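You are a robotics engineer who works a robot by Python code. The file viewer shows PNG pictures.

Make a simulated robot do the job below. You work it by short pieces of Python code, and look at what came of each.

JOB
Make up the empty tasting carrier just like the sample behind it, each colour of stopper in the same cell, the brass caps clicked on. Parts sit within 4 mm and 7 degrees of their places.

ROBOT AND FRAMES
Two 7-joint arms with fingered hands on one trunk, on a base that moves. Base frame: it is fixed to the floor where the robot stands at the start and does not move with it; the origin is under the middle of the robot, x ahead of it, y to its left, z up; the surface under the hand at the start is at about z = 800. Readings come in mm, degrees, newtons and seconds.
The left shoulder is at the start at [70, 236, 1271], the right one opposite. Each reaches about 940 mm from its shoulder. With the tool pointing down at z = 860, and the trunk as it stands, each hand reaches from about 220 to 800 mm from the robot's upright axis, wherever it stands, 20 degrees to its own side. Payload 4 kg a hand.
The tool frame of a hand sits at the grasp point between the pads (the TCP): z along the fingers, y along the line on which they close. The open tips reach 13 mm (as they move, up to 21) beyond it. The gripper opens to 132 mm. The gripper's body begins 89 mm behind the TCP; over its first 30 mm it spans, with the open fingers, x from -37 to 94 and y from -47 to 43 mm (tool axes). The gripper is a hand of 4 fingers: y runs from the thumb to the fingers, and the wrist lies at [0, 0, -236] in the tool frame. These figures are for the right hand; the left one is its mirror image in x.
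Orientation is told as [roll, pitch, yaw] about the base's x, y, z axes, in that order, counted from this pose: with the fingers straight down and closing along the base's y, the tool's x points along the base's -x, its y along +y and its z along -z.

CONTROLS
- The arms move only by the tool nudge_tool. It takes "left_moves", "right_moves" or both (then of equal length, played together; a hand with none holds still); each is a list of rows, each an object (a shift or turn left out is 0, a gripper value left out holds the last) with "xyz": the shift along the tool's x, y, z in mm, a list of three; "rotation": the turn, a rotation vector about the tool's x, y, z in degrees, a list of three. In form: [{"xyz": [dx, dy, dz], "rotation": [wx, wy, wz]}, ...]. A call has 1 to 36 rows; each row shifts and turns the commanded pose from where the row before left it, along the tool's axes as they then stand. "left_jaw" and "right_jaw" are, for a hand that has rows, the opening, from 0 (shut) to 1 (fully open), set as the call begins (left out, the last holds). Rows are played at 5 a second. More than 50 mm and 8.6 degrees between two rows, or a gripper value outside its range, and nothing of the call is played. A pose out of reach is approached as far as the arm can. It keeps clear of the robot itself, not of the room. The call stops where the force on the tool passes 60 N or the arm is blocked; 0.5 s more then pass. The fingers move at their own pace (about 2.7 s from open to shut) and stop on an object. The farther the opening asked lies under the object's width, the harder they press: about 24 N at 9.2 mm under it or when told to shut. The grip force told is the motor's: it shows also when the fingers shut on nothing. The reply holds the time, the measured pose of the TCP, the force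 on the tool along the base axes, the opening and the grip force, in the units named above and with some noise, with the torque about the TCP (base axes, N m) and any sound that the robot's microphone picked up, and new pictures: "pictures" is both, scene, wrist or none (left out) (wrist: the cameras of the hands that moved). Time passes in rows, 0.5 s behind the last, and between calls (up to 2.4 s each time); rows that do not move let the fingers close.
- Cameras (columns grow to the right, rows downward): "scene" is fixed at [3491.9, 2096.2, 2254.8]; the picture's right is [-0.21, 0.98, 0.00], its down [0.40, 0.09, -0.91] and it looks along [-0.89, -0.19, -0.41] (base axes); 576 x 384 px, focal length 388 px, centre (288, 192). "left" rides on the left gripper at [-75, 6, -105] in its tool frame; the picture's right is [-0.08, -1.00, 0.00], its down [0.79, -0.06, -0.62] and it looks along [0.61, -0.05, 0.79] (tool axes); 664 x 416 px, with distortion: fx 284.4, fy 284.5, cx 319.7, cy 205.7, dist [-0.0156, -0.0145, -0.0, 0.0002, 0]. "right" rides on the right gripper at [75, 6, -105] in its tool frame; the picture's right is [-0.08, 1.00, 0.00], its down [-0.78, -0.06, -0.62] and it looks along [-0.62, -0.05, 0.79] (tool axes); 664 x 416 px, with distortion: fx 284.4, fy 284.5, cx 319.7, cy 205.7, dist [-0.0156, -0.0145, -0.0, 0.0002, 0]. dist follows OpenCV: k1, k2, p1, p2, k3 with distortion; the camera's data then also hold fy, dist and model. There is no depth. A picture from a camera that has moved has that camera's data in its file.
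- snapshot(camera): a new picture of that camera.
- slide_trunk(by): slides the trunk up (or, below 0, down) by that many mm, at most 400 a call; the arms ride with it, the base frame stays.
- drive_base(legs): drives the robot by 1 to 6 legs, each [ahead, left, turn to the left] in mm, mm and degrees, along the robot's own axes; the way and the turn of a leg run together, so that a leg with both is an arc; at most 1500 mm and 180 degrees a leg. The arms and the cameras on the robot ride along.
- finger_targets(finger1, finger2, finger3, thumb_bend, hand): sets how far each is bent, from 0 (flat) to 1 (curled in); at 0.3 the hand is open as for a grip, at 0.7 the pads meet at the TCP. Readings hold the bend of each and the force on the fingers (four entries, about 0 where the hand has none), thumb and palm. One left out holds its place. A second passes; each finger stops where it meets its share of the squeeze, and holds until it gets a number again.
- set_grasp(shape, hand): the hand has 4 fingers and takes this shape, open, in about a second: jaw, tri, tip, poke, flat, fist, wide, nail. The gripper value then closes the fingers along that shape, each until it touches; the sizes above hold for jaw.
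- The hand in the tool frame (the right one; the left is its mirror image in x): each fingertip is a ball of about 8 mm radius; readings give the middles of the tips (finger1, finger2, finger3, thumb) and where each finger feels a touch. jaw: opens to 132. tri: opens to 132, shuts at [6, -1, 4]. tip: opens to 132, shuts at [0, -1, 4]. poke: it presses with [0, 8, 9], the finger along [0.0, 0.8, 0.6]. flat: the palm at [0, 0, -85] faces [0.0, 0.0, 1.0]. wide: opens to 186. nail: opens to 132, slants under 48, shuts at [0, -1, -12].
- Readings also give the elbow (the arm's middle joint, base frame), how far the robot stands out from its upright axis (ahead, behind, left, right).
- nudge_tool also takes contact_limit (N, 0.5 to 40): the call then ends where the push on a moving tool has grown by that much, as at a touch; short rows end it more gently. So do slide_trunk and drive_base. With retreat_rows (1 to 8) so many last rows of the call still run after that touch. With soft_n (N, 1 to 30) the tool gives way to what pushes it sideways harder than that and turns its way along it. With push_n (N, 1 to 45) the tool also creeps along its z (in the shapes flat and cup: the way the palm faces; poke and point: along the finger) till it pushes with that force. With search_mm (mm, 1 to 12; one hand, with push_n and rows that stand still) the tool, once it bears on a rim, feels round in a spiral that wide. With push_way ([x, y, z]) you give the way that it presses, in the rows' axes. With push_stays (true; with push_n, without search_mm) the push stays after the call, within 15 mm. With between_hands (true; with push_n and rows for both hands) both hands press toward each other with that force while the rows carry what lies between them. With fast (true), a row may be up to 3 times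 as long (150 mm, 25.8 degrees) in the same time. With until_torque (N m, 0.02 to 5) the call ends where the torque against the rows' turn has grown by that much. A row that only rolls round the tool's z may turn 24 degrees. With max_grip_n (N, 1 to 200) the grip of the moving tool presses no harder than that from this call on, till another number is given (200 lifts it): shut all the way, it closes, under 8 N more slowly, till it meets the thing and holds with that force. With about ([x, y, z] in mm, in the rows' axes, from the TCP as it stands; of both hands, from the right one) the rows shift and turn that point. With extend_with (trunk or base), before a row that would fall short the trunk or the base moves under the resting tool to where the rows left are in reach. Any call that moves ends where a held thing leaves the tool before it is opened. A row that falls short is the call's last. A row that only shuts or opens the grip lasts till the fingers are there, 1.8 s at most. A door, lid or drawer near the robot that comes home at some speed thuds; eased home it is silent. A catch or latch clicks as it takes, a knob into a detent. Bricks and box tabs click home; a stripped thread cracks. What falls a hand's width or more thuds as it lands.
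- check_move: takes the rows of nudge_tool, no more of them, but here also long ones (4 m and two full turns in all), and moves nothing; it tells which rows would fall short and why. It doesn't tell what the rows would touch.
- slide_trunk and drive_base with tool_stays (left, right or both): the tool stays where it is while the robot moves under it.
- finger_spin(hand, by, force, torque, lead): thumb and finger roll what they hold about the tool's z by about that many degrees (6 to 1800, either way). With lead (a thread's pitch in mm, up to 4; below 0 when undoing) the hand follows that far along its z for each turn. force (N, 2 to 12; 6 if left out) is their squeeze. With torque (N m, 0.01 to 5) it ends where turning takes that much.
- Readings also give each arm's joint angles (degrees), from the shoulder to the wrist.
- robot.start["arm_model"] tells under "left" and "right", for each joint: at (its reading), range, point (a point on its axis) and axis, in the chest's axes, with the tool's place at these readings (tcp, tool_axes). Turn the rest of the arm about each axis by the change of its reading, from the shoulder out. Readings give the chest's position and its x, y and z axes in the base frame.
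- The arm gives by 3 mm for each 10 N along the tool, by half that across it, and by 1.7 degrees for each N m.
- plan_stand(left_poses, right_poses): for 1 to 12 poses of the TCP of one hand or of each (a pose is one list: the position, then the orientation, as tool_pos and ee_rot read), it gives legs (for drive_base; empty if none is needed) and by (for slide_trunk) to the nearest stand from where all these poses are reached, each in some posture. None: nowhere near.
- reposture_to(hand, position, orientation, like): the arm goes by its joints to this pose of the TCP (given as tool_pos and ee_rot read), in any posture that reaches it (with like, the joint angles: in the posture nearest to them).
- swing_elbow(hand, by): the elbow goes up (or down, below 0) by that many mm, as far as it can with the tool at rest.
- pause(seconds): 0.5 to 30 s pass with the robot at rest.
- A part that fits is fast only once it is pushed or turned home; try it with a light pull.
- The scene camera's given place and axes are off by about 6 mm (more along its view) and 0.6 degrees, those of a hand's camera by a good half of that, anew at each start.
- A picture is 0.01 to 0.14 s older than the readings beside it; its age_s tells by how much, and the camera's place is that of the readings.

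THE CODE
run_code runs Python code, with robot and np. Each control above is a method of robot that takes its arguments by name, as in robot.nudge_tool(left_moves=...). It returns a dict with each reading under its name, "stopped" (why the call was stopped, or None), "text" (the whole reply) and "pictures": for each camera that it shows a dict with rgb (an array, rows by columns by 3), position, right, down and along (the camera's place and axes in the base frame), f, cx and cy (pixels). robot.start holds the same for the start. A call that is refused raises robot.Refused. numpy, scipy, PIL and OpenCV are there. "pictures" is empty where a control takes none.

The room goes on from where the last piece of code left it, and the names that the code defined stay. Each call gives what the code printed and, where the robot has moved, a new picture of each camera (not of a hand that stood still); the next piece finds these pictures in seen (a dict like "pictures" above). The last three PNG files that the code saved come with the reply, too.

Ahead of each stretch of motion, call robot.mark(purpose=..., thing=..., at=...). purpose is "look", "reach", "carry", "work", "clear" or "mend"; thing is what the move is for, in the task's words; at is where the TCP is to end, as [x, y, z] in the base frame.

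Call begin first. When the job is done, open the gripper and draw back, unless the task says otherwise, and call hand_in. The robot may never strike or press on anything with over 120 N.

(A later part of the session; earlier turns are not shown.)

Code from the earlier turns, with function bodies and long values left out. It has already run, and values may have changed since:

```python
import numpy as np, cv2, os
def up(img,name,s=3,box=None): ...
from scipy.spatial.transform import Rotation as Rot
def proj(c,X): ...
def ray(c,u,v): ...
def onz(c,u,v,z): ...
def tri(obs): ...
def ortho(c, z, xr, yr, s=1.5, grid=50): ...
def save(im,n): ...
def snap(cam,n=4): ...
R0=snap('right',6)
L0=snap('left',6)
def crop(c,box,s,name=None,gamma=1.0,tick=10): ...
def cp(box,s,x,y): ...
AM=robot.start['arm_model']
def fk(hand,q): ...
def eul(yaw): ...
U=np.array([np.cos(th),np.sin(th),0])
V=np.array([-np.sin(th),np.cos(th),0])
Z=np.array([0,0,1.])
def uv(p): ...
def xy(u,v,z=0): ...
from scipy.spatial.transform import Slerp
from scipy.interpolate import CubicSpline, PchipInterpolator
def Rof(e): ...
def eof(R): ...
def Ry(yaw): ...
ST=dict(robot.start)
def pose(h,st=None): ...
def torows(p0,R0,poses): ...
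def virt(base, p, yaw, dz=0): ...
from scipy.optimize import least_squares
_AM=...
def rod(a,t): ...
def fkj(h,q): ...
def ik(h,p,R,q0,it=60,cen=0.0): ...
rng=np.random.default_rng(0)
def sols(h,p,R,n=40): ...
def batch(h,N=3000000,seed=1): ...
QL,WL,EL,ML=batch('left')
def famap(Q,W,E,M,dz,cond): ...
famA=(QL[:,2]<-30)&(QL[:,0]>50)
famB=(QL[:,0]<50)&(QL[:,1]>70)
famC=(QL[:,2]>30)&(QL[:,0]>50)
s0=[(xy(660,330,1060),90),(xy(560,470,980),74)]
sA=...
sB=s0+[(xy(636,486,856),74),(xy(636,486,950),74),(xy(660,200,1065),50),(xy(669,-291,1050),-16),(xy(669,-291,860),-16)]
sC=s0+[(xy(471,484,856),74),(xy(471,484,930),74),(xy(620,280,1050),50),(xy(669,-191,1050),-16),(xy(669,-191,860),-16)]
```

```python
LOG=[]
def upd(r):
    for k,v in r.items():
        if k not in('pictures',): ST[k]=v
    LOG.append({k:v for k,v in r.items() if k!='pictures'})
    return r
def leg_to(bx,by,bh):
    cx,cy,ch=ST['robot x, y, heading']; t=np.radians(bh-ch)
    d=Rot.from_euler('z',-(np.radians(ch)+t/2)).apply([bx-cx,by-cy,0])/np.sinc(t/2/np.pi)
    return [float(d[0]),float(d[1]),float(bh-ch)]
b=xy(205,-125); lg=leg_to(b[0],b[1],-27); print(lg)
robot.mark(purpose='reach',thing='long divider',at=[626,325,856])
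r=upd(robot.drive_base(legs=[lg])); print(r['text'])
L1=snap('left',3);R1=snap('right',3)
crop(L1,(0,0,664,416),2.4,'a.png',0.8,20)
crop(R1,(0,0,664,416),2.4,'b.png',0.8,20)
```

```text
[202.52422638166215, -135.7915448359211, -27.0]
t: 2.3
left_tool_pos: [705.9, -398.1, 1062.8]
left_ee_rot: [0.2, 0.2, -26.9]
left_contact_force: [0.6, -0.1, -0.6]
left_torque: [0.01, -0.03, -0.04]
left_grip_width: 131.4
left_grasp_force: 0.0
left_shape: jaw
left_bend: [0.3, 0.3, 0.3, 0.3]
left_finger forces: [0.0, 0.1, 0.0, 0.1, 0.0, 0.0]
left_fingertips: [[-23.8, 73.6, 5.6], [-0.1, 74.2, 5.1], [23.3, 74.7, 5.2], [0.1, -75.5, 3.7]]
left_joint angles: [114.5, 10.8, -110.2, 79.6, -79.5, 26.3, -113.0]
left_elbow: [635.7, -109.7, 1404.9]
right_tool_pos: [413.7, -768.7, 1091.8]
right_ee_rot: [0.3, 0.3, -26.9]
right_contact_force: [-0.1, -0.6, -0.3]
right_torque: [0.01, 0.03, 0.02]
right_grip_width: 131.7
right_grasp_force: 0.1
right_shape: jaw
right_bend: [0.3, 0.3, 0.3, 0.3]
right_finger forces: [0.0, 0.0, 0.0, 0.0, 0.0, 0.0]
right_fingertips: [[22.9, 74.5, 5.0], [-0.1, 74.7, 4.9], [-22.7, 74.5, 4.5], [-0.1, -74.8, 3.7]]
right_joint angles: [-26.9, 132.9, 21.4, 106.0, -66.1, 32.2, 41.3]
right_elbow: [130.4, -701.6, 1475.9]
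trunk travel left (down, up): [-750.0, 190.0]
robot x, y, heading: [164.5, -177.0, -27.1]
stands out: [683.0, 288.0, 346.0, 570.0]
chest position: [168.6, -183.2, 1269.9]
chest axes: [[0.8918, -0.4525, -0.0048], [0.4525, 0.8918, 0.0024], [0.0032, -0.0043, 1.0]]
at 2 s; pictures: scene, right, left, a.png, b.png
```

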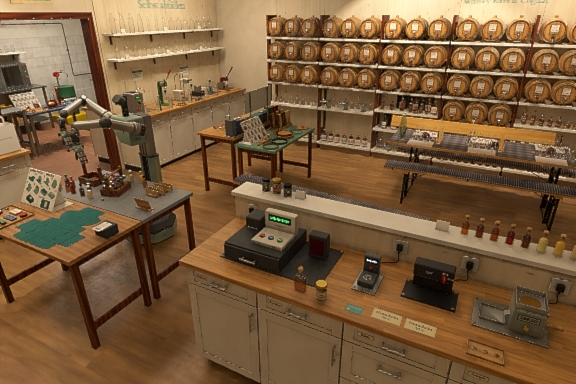

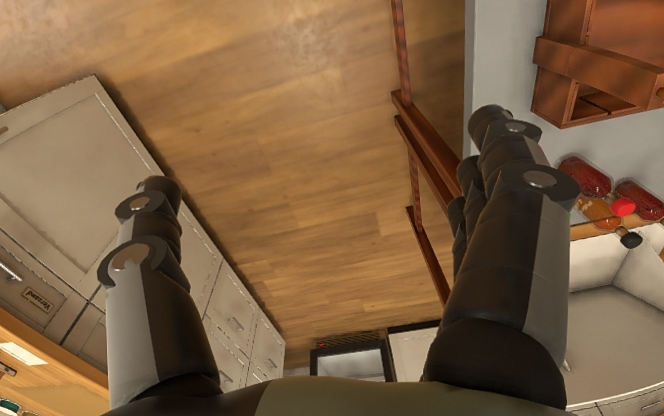

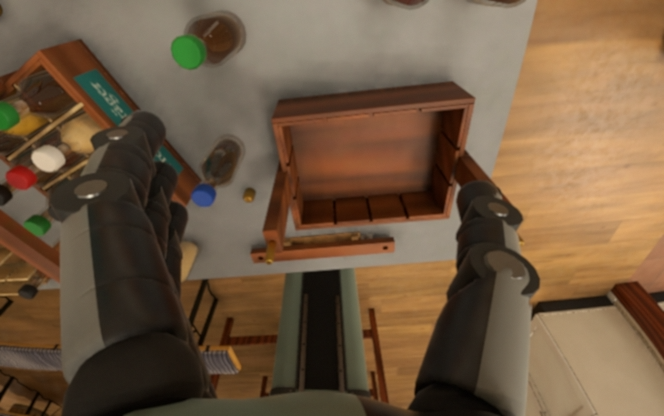

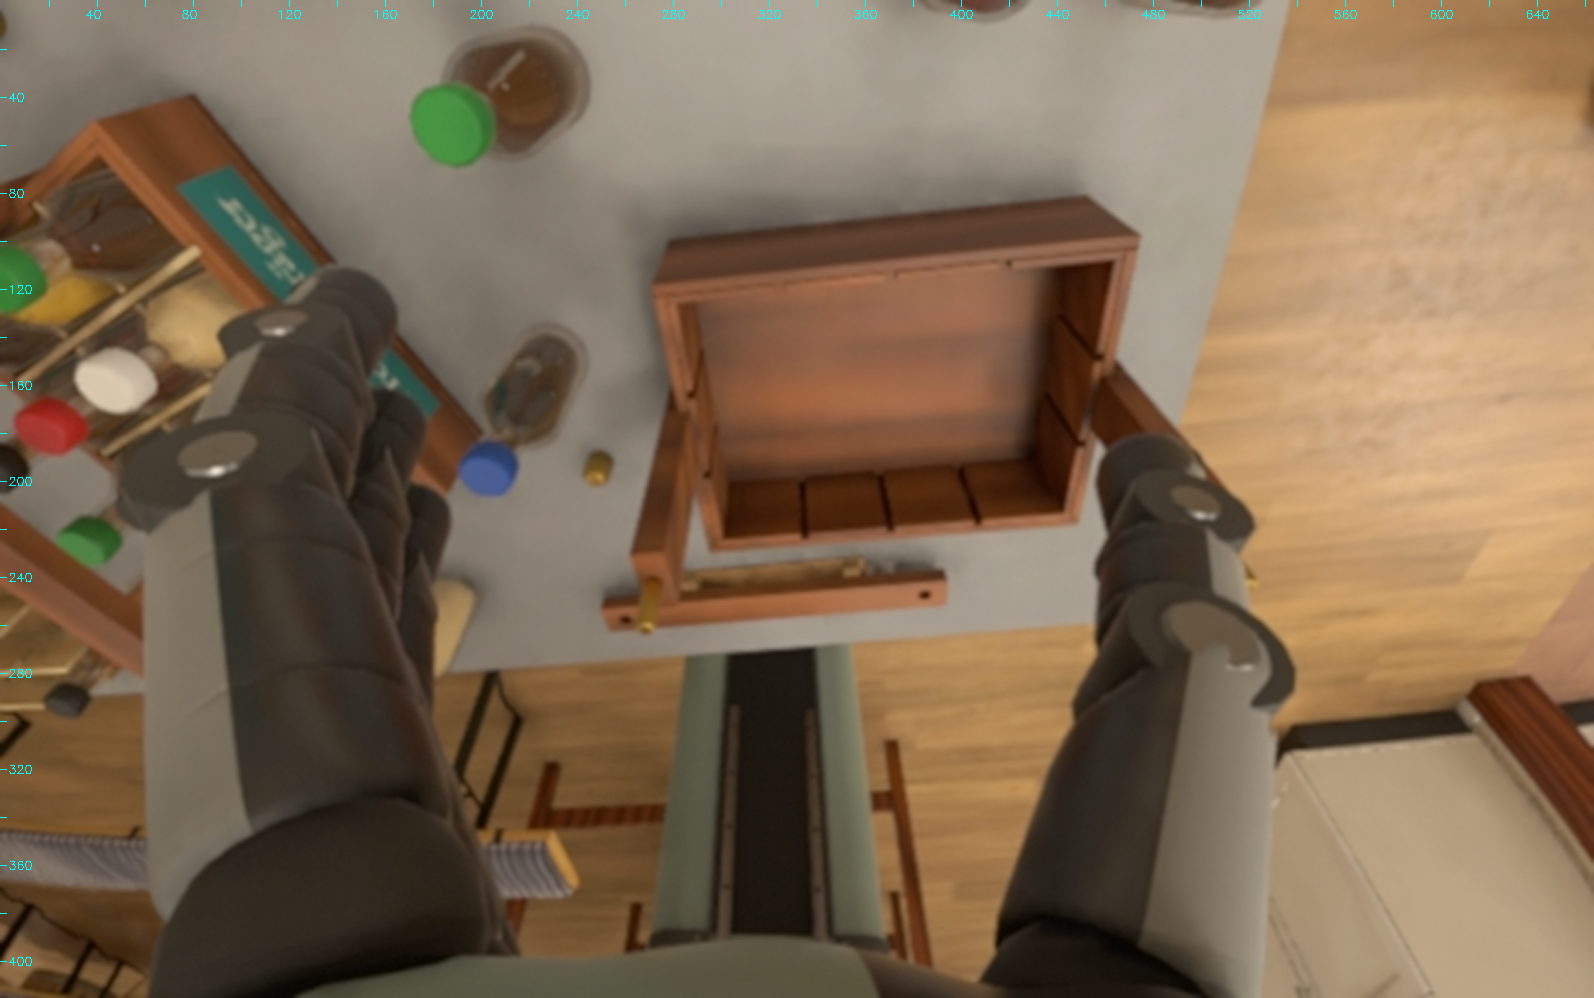

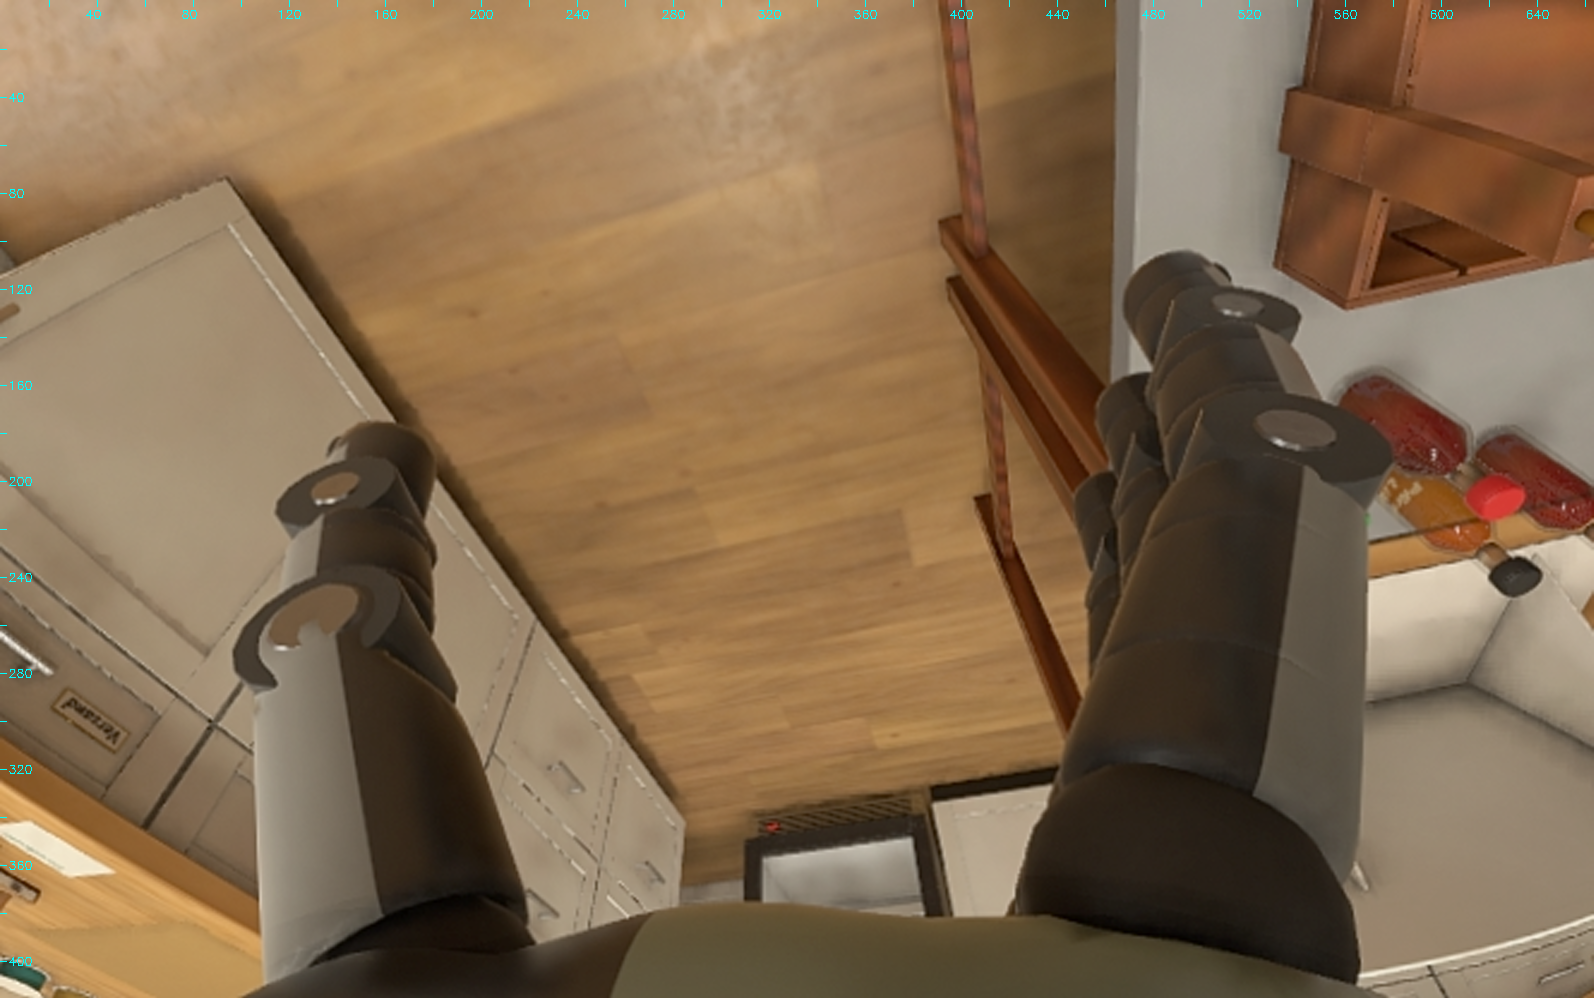

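```python
def path(p0,R0,wps,vmax=42,wmax=7.5,acc=14,vend=None):
    """smooth path through waypoints [(p,R)], corners rounded; returns list of poses, one per row"""
    ps=np.array([p0]+[np.asarray(w[0],float) for w in wps]); Rs=[R0]+[w[1] for w in wps]
    ang=[np.degrees(Rot.from_matrix(Rs[i].T@Rs[i+1]).magnitude()) for i in range(len(wps))]
    seg=np.maximum(np.maximum(np.linalg.norm(np.diff(ps,axis=0),axis=1),np.array(ang)*vmax/wmax),1e-3)
    s=np.r_[0,np.cumsum(seg)]
    f=PchipInterpolator(s,ps) ; sl=Slerp(s,Rot.from_matrix(np.array(Rs)))
    ss=np.linspace(0,s[-1],600); PP=f(ss); RR=sl(ss)
    dl=np.maximum(np.linalg.norm(np.diff(PP,axis=0),axis=1),np.degrees((RR[:-1].inv()*RR[1:]).magnitude())*vmax/wmax)
    L=np.r_[0,np.cumsum(np.maximum(dl,1e-9))]
    n=1
    while True:
        k=np.arange(n); v=np.minimum(np.minimum(acc*(k+1),acc*(n-k) if vend is None else vend+acc*(n-1-k)),vmax)
        if v.sum()>=L[-1]: break
        n+=1
    l=np.cumsum(v)/v.sum()*L[-1]; sv=np.minimum(np.interp(l,L,ss),s[-1])
    return [(f(x),sl(x).as_matrix()) for x in sv]
def show(r,h):
    ks=['t','stopped']+[h+'_'+k for k in('tool_pos','ee_rot','contact_force','torque','grip_width','grasp_force','finger forces','fingertips','joint angles')]
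    print('; '.join(f"{k.replace(h+'_','')}={r.get(k)}" for k in ks),'uv',uv(r[h+'_tool_pos']))
    extra=[l for l in r['text'].split('\n') if not l.startswith(('left_','right_','t:','trunk travel','robot x','stands out','chest '))]
    if extra: print('  >>',extra)
def go(h,wps,jaw=None,hold=0,check=True,vmax=42,wmax=7.5,acc=14,vend=None,quiet=False,**kw):
    p0,R0=pose(h); ps=path(p0,R0,wps,vmax,wmax,acc,vend); ps+= [ps[-1]]*hold
    rows=torows(p0,R0,ps); assert len(rows)<=36,len(rows)
    if check:
        c=robot.check_move(**{h+'_moves':rows})
        if 'every row is in reach' not in c['text']: print(c['text']); raise RuntimeError('not in reach')
    a={h+'_moves':rows}
    if jaw is not None: a[h+'_jaw']=float(jaw)
    r=upd(robot.nudge_tool(**a,**kw))
    if not quiet: show(r,h); print('  rows',len(rows),'err',np.array(r[h+'_tool_pos'])-ps[-1][0])
    return r
VIEWS={'R0':R0,'L0':L0,'R1':R1,'L1':L1}
def view(h,name,n=3):
    c=snap(h,n); c['tcp']=pose(h); c['hand']=h; VIEWS[name]=c; return c
for k in ['R0','R1']: VIEWS[k]['hand']='right'
for k in ['L0','L1']: VIEWS[k]['hand']='left'
r=upd(robot.slide_trunk(by=170,tool_stays='left')); show(r,'left'); print(r['chest position'])
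r=go('left',[(xy(700,60,1070),Ry(20)),(xy(630,330,1045),Ry(74))],jaw=0.3)
L2=view('left','L2')
crop(L2,(0,0,664,416),2.4,'a.png',0.8,20)
```

```text
t=5.5; stopped=None; tool_pos=[705.6, -396.8, 1063.1]; ee_rot=[0.1, 0.1, -26.9]; contact_force=[0.1, -0.6, 0.5]; torque=[0.0, -0.01, 0.05]; grip_width=131.4; grasp_force=0.0; finger forces=[0.0, 0.1, 0.0, 0.1, 0.1, 0.1]; fingertips=[[-23.8, 73.6, 5.6], [-0.1, 74.2, 5.1], [23.3, 74.7, 5.2], [0.1, -75.5, 3.7]]; joint angles=[98.6, 9.7, -116.6, 78.0, -67.0, 13.3, -110.9] uv [ 787.6 -186.9]
[168.8, -182.5, 1439.3]
t=9.9; stopped=None; tool_pos=[696.0, 144.7, 1046.9]; ee_rot=[0.1, 0.1, 73.8]; contact_force=[-0.4, 0.7, 0.3]; torque=[-0.03, -0.02, 0.02]; grip_width=40.4; grasp_force=0.0; finger forces=[0.0, 0.0, 0.1, 0.0, 0.1, 0.0]; fingertips=[[-23.4, 26.5, 4.6], [0.4, 27.0, 4.8], [22.9, 26.9, 5.1], [0.3, -29.7, 2.8]]; joint angles=[99.0, 97.5, -112.7, 112.7, -77.6, -6.2, -64.5] uv [629.2 330.9]
  >> ["left joints allow a turn about the tool's z of: [100.0, -230.0]"]
  rows 16 err [-0.6  1.1  1.9]
at 10 s; pictures: scene, right, left, a.png
```

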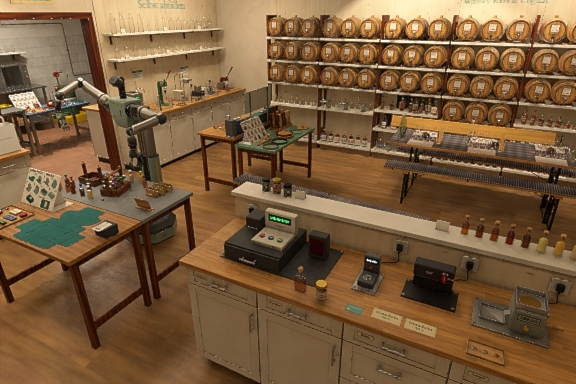

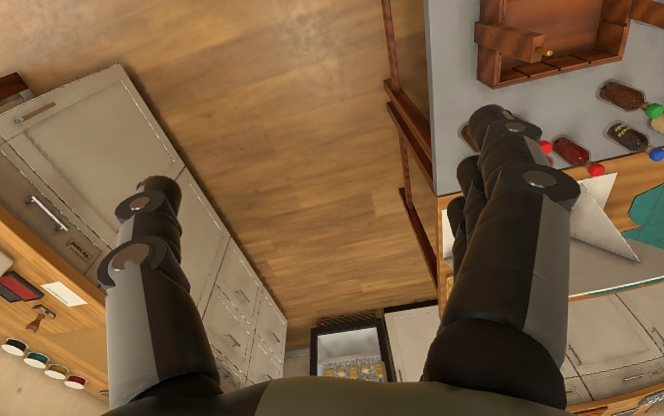

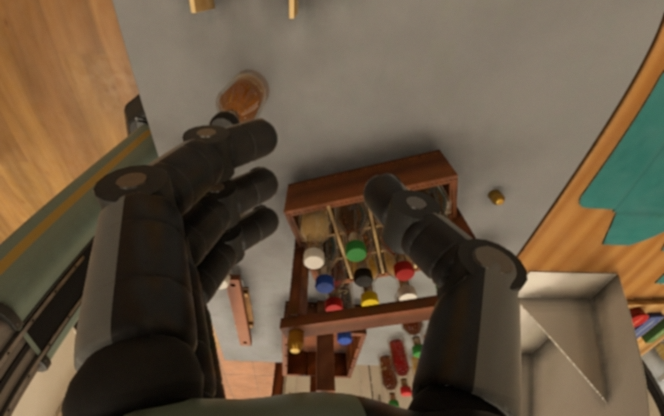

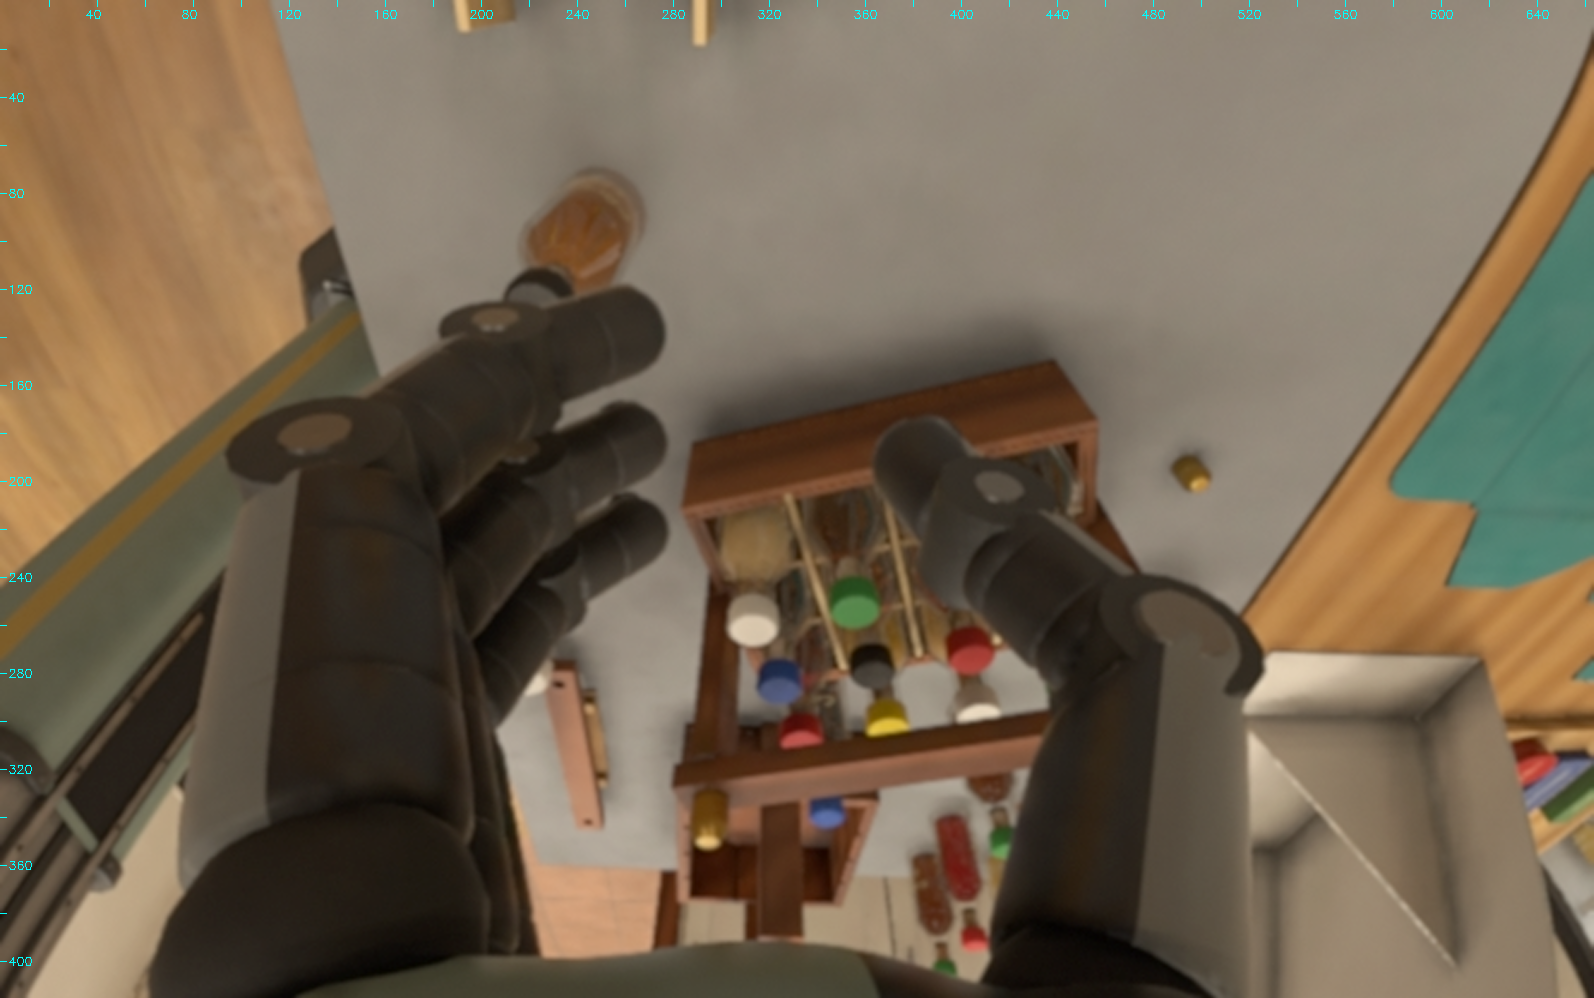

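```python
def totool(c):
    p,R=c['tcp']; d=dict(c)
    d['position']=R.T@(c['position']-p)
    for k in('right','down','along'): d[k]=R.T@c[k]
    return d
def onplane(c,u,v,n,d0):
    d=ray(c,u,v);p=np.array(c['position']);n=np.array(n,float); return p+d*(d0-p@n)/(d@n)
T2=totool(L2); np.set_printoptions(precision=3);print(T2['position'],T2['right'],T2['down'],T2['along']);np.set_printoptions(precision=1)
print('tips proj',proj(T2,np.array(ST['left_fingertips'])))
for n,p,x in [('f hub1',(205.5,133),-33),('f hub2',(130.5,180),-34),('t hub1',(415.5,202),-10),('t hub2',(494,257),-11)]:
    print(n,onplane(T2,*p,[1,0,0],x))
crop(L2,(170,0,320,40),10,'a.png',0.8)
im=crop(L2,(80,100,540,320),3.4,None,0.55)
for t in ST['left_fingertips']:
    q=(proj(T2,t)-[80,100]+.5)*3.4; rr=8/((np.array(t)-T2['position'])@T2['along'])*284.4*3.4
    cv2.circle(im,(int(q[0]),int(q[1])),int(rr),(0,255,0),1)
save(im,'b.png')
for p in [(192.3,12.5),(291,18.3)]:
    print([ (onz(L2,*p,z),uv(onz(L2,*p,z))) for z in (860,864)])
print(tri([(L0,141.3,44.3),(L2,192.3,12.5)]))
```

```text
[ -74.847    6.461 -102.82 ] [-0.077 -0.997  0.001] [ 0.784 -0.061 -0.618] [ 0.616 -0.047  0.786]
tips proj [[260.9 138.4]
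 [262.5 186.5]
 [264.9 222.8]
 [385.5 196.6]]
f hub1 [-33.   41.3 -14.2]
f hub2 [-34.   49.6 -45.1]
t hub1 [-10.  -36.3 -14. ]
t hub2 [-11.  -54.  -42.3]
[(array([599.8, 223.1, 860. ]), array([515.1, 379.7])), (array([601.3, 223. , 864. ]), array([516.6, 380.1]))]
[(array([681.2, 200.8, 860. ]), array([599.5, 380.8])), (array([681.6, 201. , 864. ]), array([599.8, 381.1]))]
(array([599.8, 223.3, 862.3]), [[0.2, -0.9], [-1.1, -0.1]])
at 10 s; pictures: a.png, b.png
```

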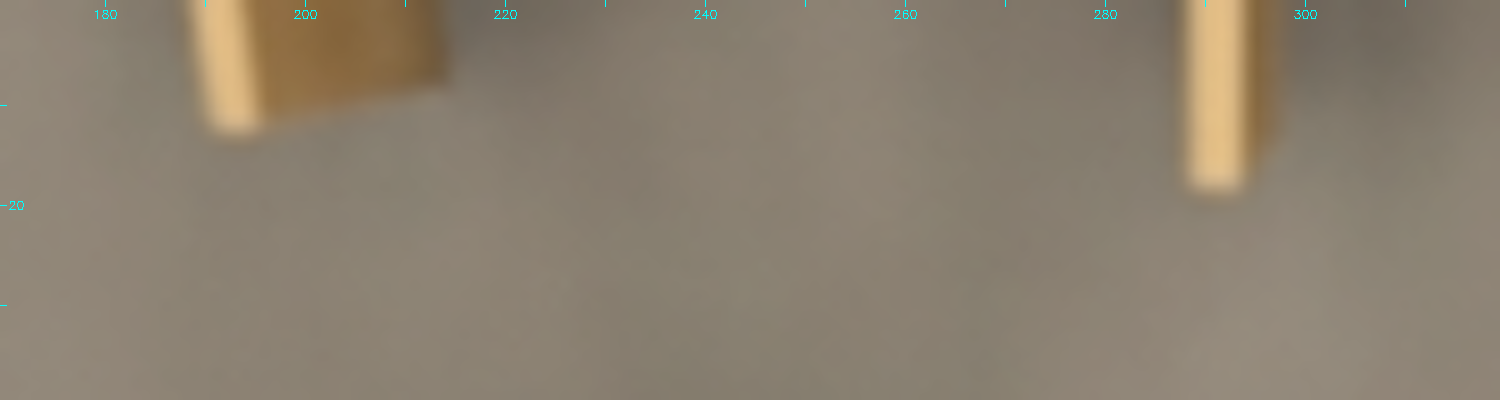

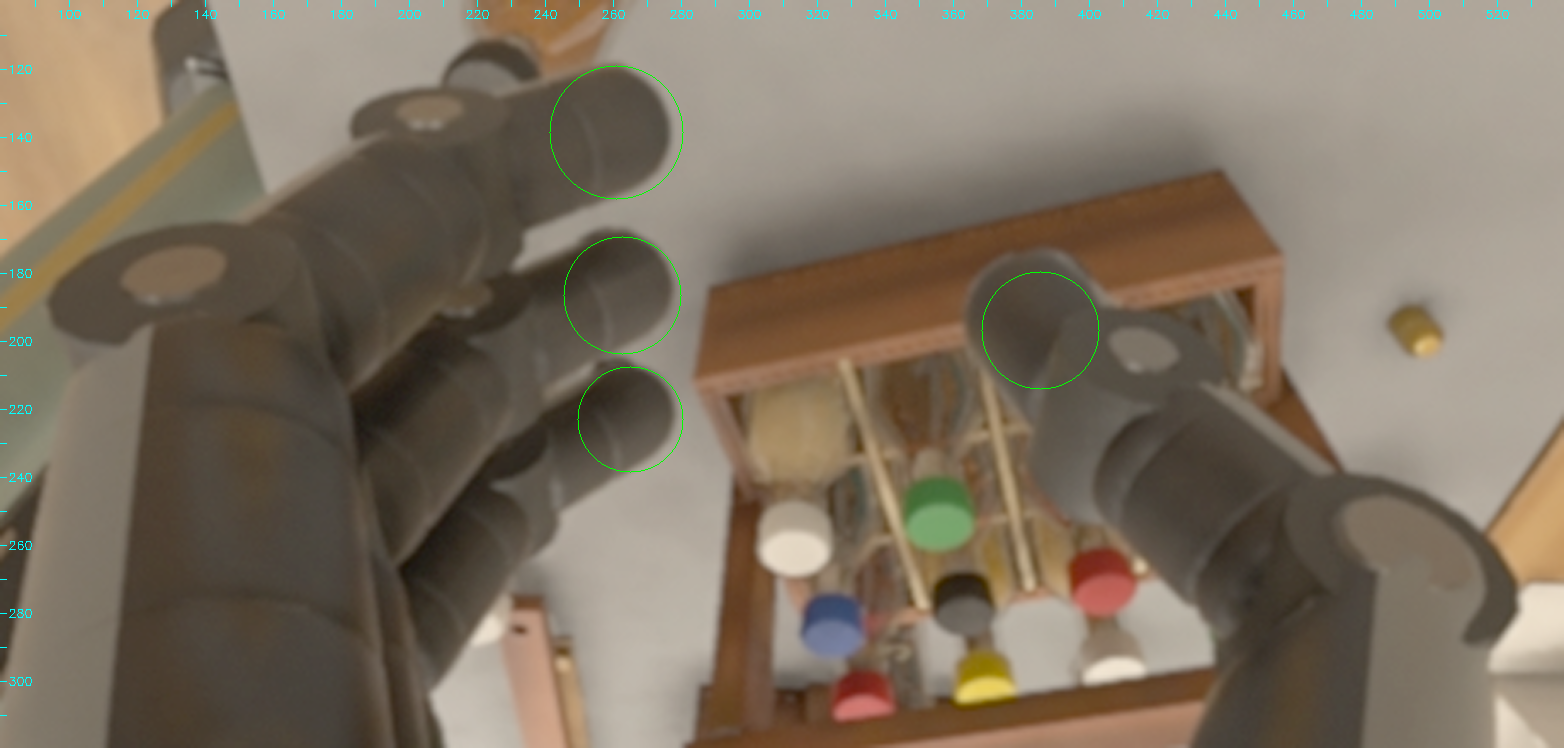

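```python
for k in ['L0','L1']:
    c=VIEWS[k]; st=robot.start if k=='L0' else LOG[0]
    p,R=pose('left',st); print(R.T@(c['position']-p), np.round(Rot.from_matrix(R.T@np.array([c['right'],c['down'],c['along']]).T).as_rotvec(degrees=True),2).tolist())
robot.mark(purpose='reach',thing='long divider',at=[float(x) for x in xy(599,482,861)])
r=go('left',[(xy(604,460,975),Ry(74)),(xy(599,482,915),Ry(74))],jaw=0.14,pictures='wrist')
L3=view('left','L3')
print(totool(L3)['position'], r['pictures']['left']['position'],L3['position'])
crop(L3,(0,0,664,416),2.4,'a.png',0.8,20)
```

```text
[ -75.8    5.8 -104.9] [-28.79, 31.27, -90.71]
[ -74.2    5.6 -103.6] [-28.97, 31.39, -90.61]
t=12.0; stopped=None; tool_pos=[709.6, 298.5, 912.7]; ee_rot=[-0.1, 0.0, 74.1]; contact_force=[0.2, 0.2, 0.9]; torque=[0.02, -0.02, -0.02]; grip_width=17.9; grasp_force=0.1; finger forces=[0.1, 0.1, 0.0, 0.0, 0.0, 0.1]; fingertips=[[-23.5, 17.3, 6.5], [-0.2, 17.0, 6.0], [23.3, 17.3, 6.5], [-0.8, -19.4, 2.7]]; joint angles=[83.3, 93.0, -127.5, 82.4, -45.8, 5.6, -87.3] uv [599.8 482.5]
  >> ["left joints allow a turn about the tool's z of: [80.0, -260.0]"]
  rows 8 err [ 0.9  0.3 -2.3]
[ -75.2    7.3 -105.3] [ 723.   372.9 1018. ] [ 723.   372.9 1018. ]
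at 12 s; pictures: scene, left, a.png
```

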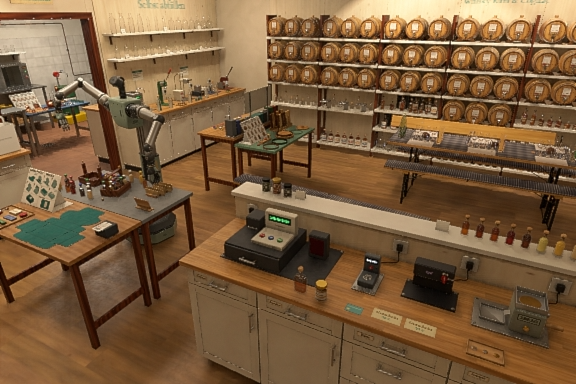

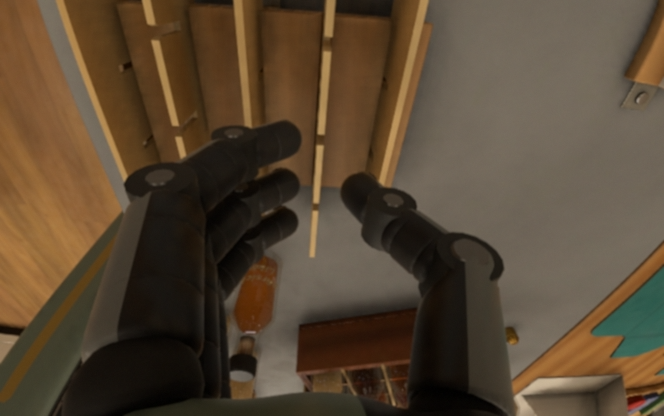

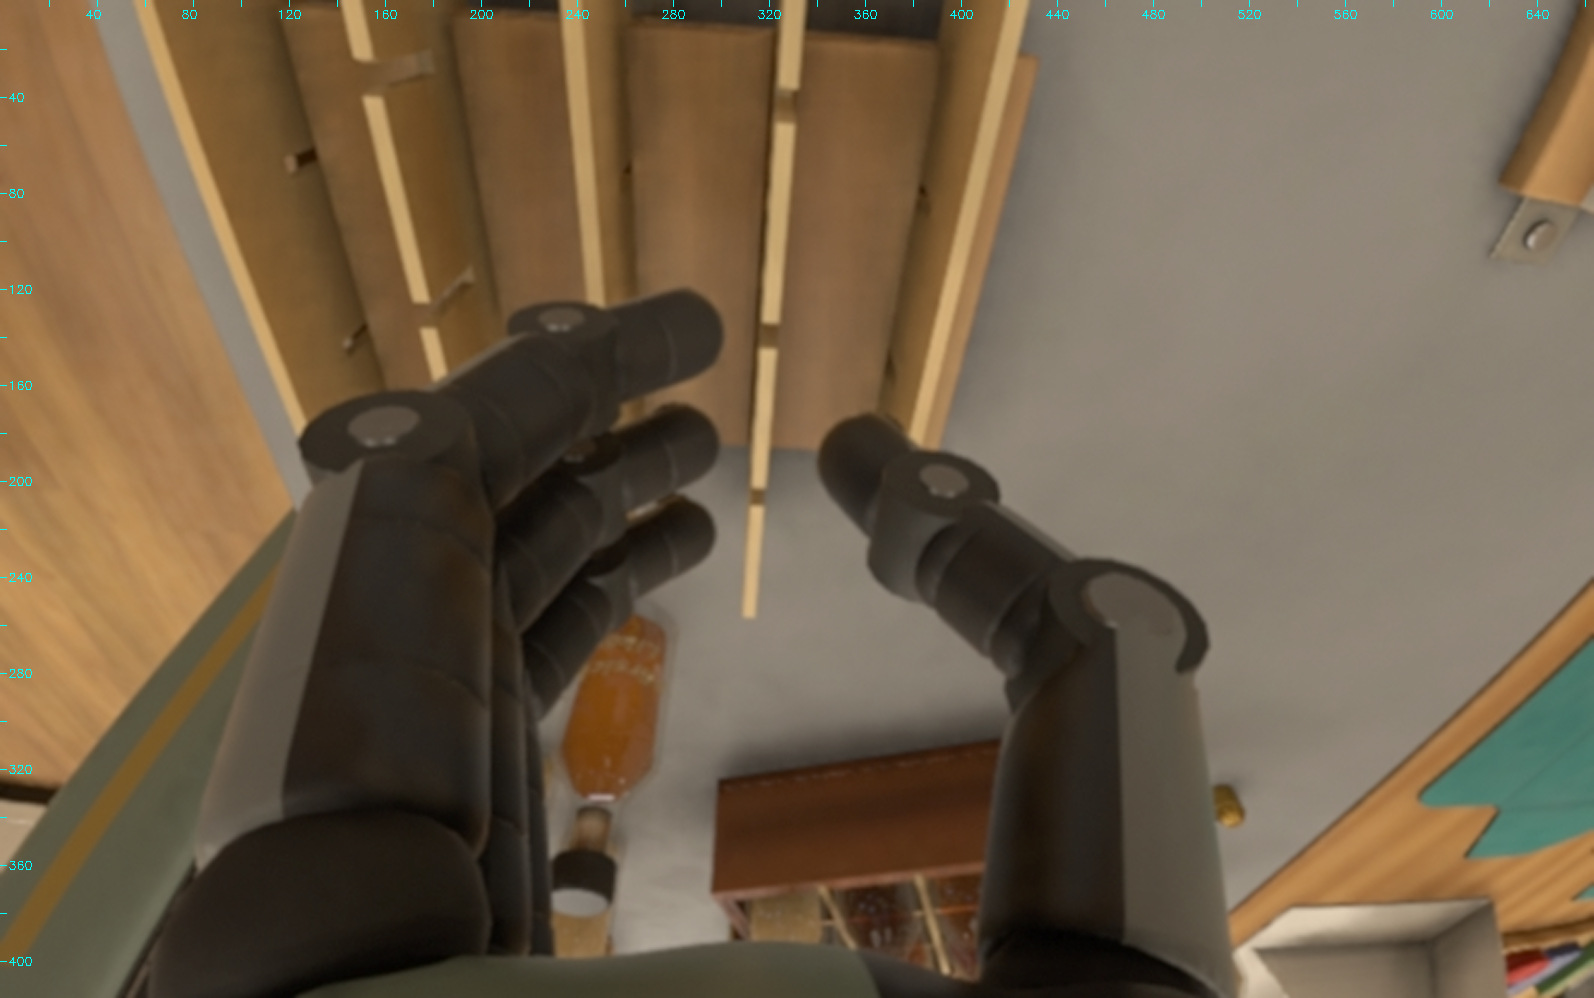

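```python
from scipy.ndimage import map_coordinates, gaussian_filter1d
np.set_printoptions(precision=2)
def lin(c):
    if 'lin' not in c: c['lin']=(c['rgb']/255.)**2.2
    return c['lin']
def samp(c,X,ch=None,linear=False):
    q=proj(c,X); im=lin(c) if linear else c['rgb'].astype(float)
    g=im.mean(2) if ch is None else (im@np.array(ch,float))
    return map_coordinates(g,[q[...,1],q[...,0]],order=3,mode='nearest')
def peak(t,g):
    i=int(np.argmax(g)); 
    if 0<i<len(g)-1:
        d=(g[i-1]-g[i+1])/(2*(g[i-1]-2*g[i]+g[i+1])+1e-12); return t[i]+d*(t[1]-t[0])
    return t[i]
def stripe(c,X0,dirn,along,half=6,wid=3,sg=3):
    t=np.arange(-half,half,0.1); a=np.linspace(-wid,wid,9)
    pr=samp(c,X0+t[:,None,None]*dirn+a[None,:,None]*along).mean(1)
    g=gaussian_filter1d(pr,sg,order=1)
    return peak(t,g),peak(t,-g)
for v in [545,520,505,492,470,455,442,420,405,390]:
    a,b=stripe(L3,xy(599.5,v,863),U,V); print(v,round(599.5+(a+b)/2,2),round(b-a,2))
for v in [532,482,432,381]:
    a,b=stripe(L3,xy(599.7,v,863),V,U,6,0.8); print('slot',round(v+a,2),round(v+b,2))
for v in [545,520,505,495]:
    a,b=stripe(L3,xy(516,v,863),U,V); print(v,round(516+(a+b)/2,2),round(b-a,2))
for v in [532,482]:
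    a,b=stripe(L3,xy(516,v,863),V,U,6,0.8); print('slot',round(v+a,2),round(v+b,2))
def orthouv(c,z,ur,vr,s=4,grid=20,gamma=0.8):
    us=np.arange(ur[1],ur[0],-1/s); vs=np.arange(vr[1],vr[0],-1/s)
    UU,VV=np.meshgrid(us,vs,indexing='ij')
    q=proj(c,UU[...,None]*U+VV[...,None]*V+z*Z).astype(np.float32)
    im=cv2.remap((255*(c['rgb']/255.)**gamma).astype(np.uint8),q[...,0],q[...,1],cv2.INTER_CUBIC)
    ov=im.copy()
    for x in range(int(np.ceil(ur[0]/grid)*grid),int(ur[1]),grid):
        r=int(round((ur[1]-x)*s)); cv2.line(ov,(0,r),(im.shape[1],r),(0,255,255),1);cv2.putText(im,str(x),(2,r-2),0,0.4,(255,255,0),1);cv2.putText(ov,str(x),(2,r-2),0,0.4,(255,255,0),1)
    for y in range(int(np.ceil(vr[0]/grid)*grid),int(vr[1]),grid):
        q=int(round((vr[1]-y)*s)); cv2.line(ov,(q,0),(q,im.shape[0]),(0,255,255),1);cv2.putText(im,str(y),(q+2,12),0,0.4,(255,255,0),1);cv2.putText(ov,str(y),(q+2,12),0,0.4,(255,255,0),1)
    return cv2.addWeighted(im,0.8,ov,0.2,0)
save(orthouv(L3,863,(460,660),(360,570),5),'a.png')
print(tri([(L3,311.6,256.5),(L2,291,18.3)]), tri([(L3,177,130.5),(L0,35,8.8)]))
```

```text
545 597.8 4.29
520 598.1 4.36
505 598.3 4.24
492 598.43 4.36
470 598.71 4.36
455 598.92 4.42
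442 599.23 4.04
420 599.49 3.94
405 599.6 3.96
390 599.8 4.04
slot 537.9 532.81
slot 480.7 482.89
slot 437.63 432.9
slot 384.67 378.92
545 514.95 4.0
520 515.22 4.03
505 515.4 4.01
495 515.49 4.09
slot 537.53 531.74
slot 487.59 481.88
(array([681.49, 200.66, 859.25]), [[-0.4, 0.0], [0.4, -0.1]]) (array([626.75, 322.92, 858.15]), [[-0.2, -0.0], [-0.0, -0.1]])
at 12 s; pictures: a.png
```

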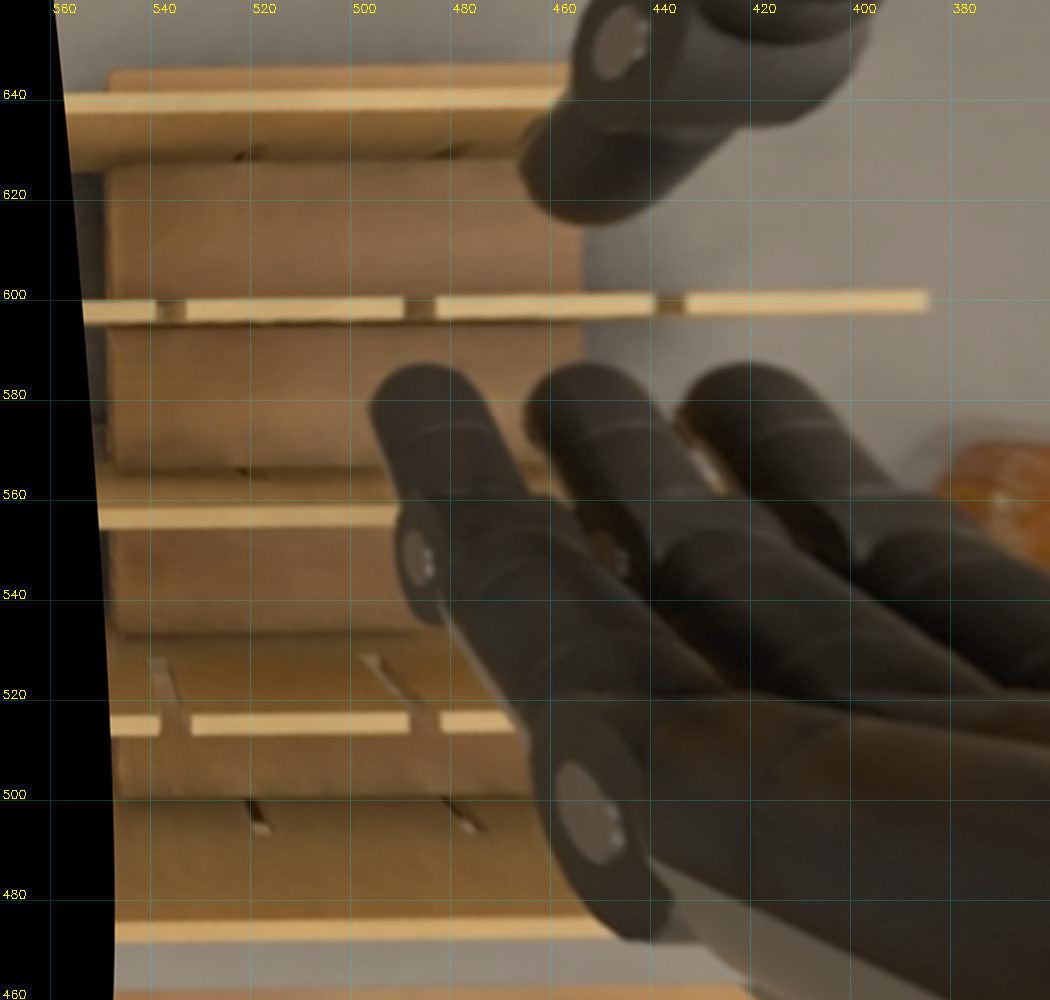

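```python
def camR(c): return np.array([c['right'],c['down'],c['along']],float).T
def orth(M):
    u,s,vt=np.linalg.svd(M);return u@vt
# nominal mount (mean of the readings)
Ms=[];ps_=[]
for k,st in [('L0',robot.start),('L1',LOG[0])]:
    VIEWS[k]['tcp']=pose('left',st); VIEWS[k]['tips']=np.array(st['left_fingertips'])
for k,st in [('R0',robot.start),('R1',LOG[0])]:
    VIEWS[k]['tcp']=pose('right',st); VIEWS[k]['tips']=np.array(st['right_fingertips'])
L2['tips']=np.array(LOG[2]['left_fingertips']);L3['tips']=np.array(LOG[3]['left_fingertips'])
np.set_printoptions(precision=4)
for k in ['L0','L1','L2','L3','R0','R1']:
    c=VIEWS[k];p,R=c['tcp']; print(k,R.T@(c['position']-p),(R.T@camR(c)).T.ravel())
print(np.array(robot.start['left_fingertips']),L2['tips'],L3['tips'])
np.set_printoptions(precision=2)
```

```text
L0 [ -75.8073    5.8158 -104.9225] [-0.0795 -0.9969 -0.0011  0.7857 -0.062  -0.6154  0.6135 -0.0497  0.7881]
L1 [ -74.2493    5.5833 -103.641 ] [-0.0782 -0.997  -0.0007  0.7837 -0.0611 -0.6181  0.6163 -0.0489  0.7861]
L2 [ -74.8473    6.4606 -102.8197] [-0.0765 -0.997   0.0005  0.7838 -0.0605 -0.6181  0.6163 -0.0468  0.7861]
L3 [ -75.2246    7.3114 -105.3129] [-0.0783 -0.9969 -0.0008  0.7858 -0.0613 -0.6154  0.6135 -0.0487  0.7883]
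R0 [  74.3802    5.5801 -103.1608] [-0.0771  0.997   0.0003 -0.7843 -0.0605 -0.6175 -0.6156 -0.0478  0.7866]
R1 [  73.5594    6.9944 -101.981 ] [-0.0769  0.997   0.0022 -0.7842 -0.0591 -0.6177 -0.6157 -0.0492  0.7864]
[[-23.8  73.6   5.6]
 [ -0.1  74.2   5.1]
 [ 23.3  74.7   5.2]
 [  0.1 -75.5   3.7]] [[-23.4  26.5   4.6]
 [  0.4  27.    4.8]
 [ 22.9  26.9   5.1]
 [  0.3 -29.7   2.8]] [[-23.5  17.3   6.5]
 [ -0.2  17.    6. ]
 [ 23.3  17.3   6.5]
 [ -0.8 -19.4   2.7]]
at 12 s; pictures: none, as the robot has not moved
```

```python
MP={'left':np.array([-75,6,-104.7]),'right':np.array([75,6,-104.7])}
MR={'left':orth(np.array([[-0.0776,-0.997,0],[0.7845,-0.0608,-0.6171],[0.6152,-0.0483,0.7869]]).T),
    'right':orth(np.array([[-0.0776,0.997,0],[-0.7845,-0.0608,-0.6171],[-0.6152,-0.0483,0.7869]]).T)}
DEL={'left':np.zeros(6),'right':np.zeros(6)}   # true mount = nominal + shift (tool axes), turn (deg, tool axes)
def tcp_of(c):
    h=c['hand'];R=orth(camR(c))@MR[h].T; return np.array(c['position'])-R@MP[h],R
def cam_at(c,p,R,d):
    h=c['hand'];o=dict(c); Rc=R@Rot.from_rotvec(d[3:],degrees=True).as_matrix()@MR[h]
    o['position']=p+R@(MP[h]+d[:3]);o['right'],o['down'],o['along']=Rc.T; return o
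def W(c,d=None):
    return cam_at(c,*tcp_of(c),DEL[c['hand']] if d is None else d)
def T(c,d=None):
    return cam_at(c,np.zeros(3),np.eye(3),DEL[c['hand']] if d is None else d)
def sil(ct,X,r,angs):
    d=X-ct['position'];D=np.linalg.norm(d);w=d/D
    e1=ct['right']-w*(ct['right']@w);e1/=np.linalg.norm(e1);e2=np.cross(w,e1)
    a=np.radians(angs); return np.cos(a)[:,None]*e1+np.sin(a)[:,None]*e2
def tipedges(c,i,angs,r0):
    ct=T(c);X=c['tips'][i];dirs=sil(ct,X,r0,np.array(angs,float));out=[]
    t=np.arange(r0-2.5,r0+2.5,0.05)
    for e in dirs:
        pr=samp(ct,X+t[:,None]*e); g=gaussian_filter1d(pr,5,order=1); k=peak(t,g)
        out.append(proj(ct,X+k*e))
    return np.array(out)
TE={'left':[],'right':[]}
for k,i,a in [('L0',0,range(-130,20,10)),('L0',3,range(-200,-80,10)),('L1',3,range(-200,-80,10)),('L1',0,range(-90,0,10)),('L2',0,range(-80,50,10)),('L2',1,range(-80,50,10)),('L2',2,range(-80,50,10)),('L2',3,range(-190,-80,10)),('L3',0,range(-80,50,10)),('L3',1,range(-80,50,10)),('L3',2,range(-80,50,10)),('L3',3,range(-210,-80,10)),
              ('R0',0,range(-200,-80,10)),('R0',3,range(-100,20,10)),('R1',0,range(-200,-80,10)),('R1',3,range(-100,20,10))]:
    c=VIEWS[k];TE[c['hand']].append((k,i,tipedges(c,i,list(a),9.3 if i==3 else 8)))
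def tipres(h,d,rf,rt):
    out=[]
    for k,i,pts in TE[h]:
        c=VIEWS[k];ct=T(c,d);X=c['tips'][i]-ct['position']
        out+= [np.linalg.norm(np.cross(ray(ct,*p),X))-(rt if i==3 else rf) for p in pts]
    return np.array(out)
f=least_squares(lambda x:np.r_[tipres('left',x[:6],x[6],x[7])/0.8,x[:3]/3,x[3:6]/0.3],[0]*6+[8,9.3],loss='soft_l1'); print(f.x,np.std(f.fun))
f2=least_squares(lambda x:np.r_[tipres('right',x[:6],f.x[6],f.x[7])/0.8,x[:3]/3,x[3:6]/0.3],[0]*6,loss='soft_l1'); print(f2.x,np.std(f2.fun))
ims=[]
for k in ['L0','L3']:
    im=crop(VIEWS[k],(100,100,520,250),3.6,None,0.6)
    for kk,i,pts in TE['left']:
        if kk==k:
            for p in pts: cv2.circle(im,tuple(((p-[100,100]+.5)*3.6).astype(int).tolist()),2,(0,255,0),-1)
    ims.append(im)
save(np.vstack(ims),'a.png')
```

```text
[-0.47 -0.82  0.74 -0.16  0.13  0.24  7.42  9.39] 0.4548120747827251
[-1.9   1.09  0.08  0.1  -0.05 -0.13] 1.5127836146312592
at 12 s; pictures: a.png
```

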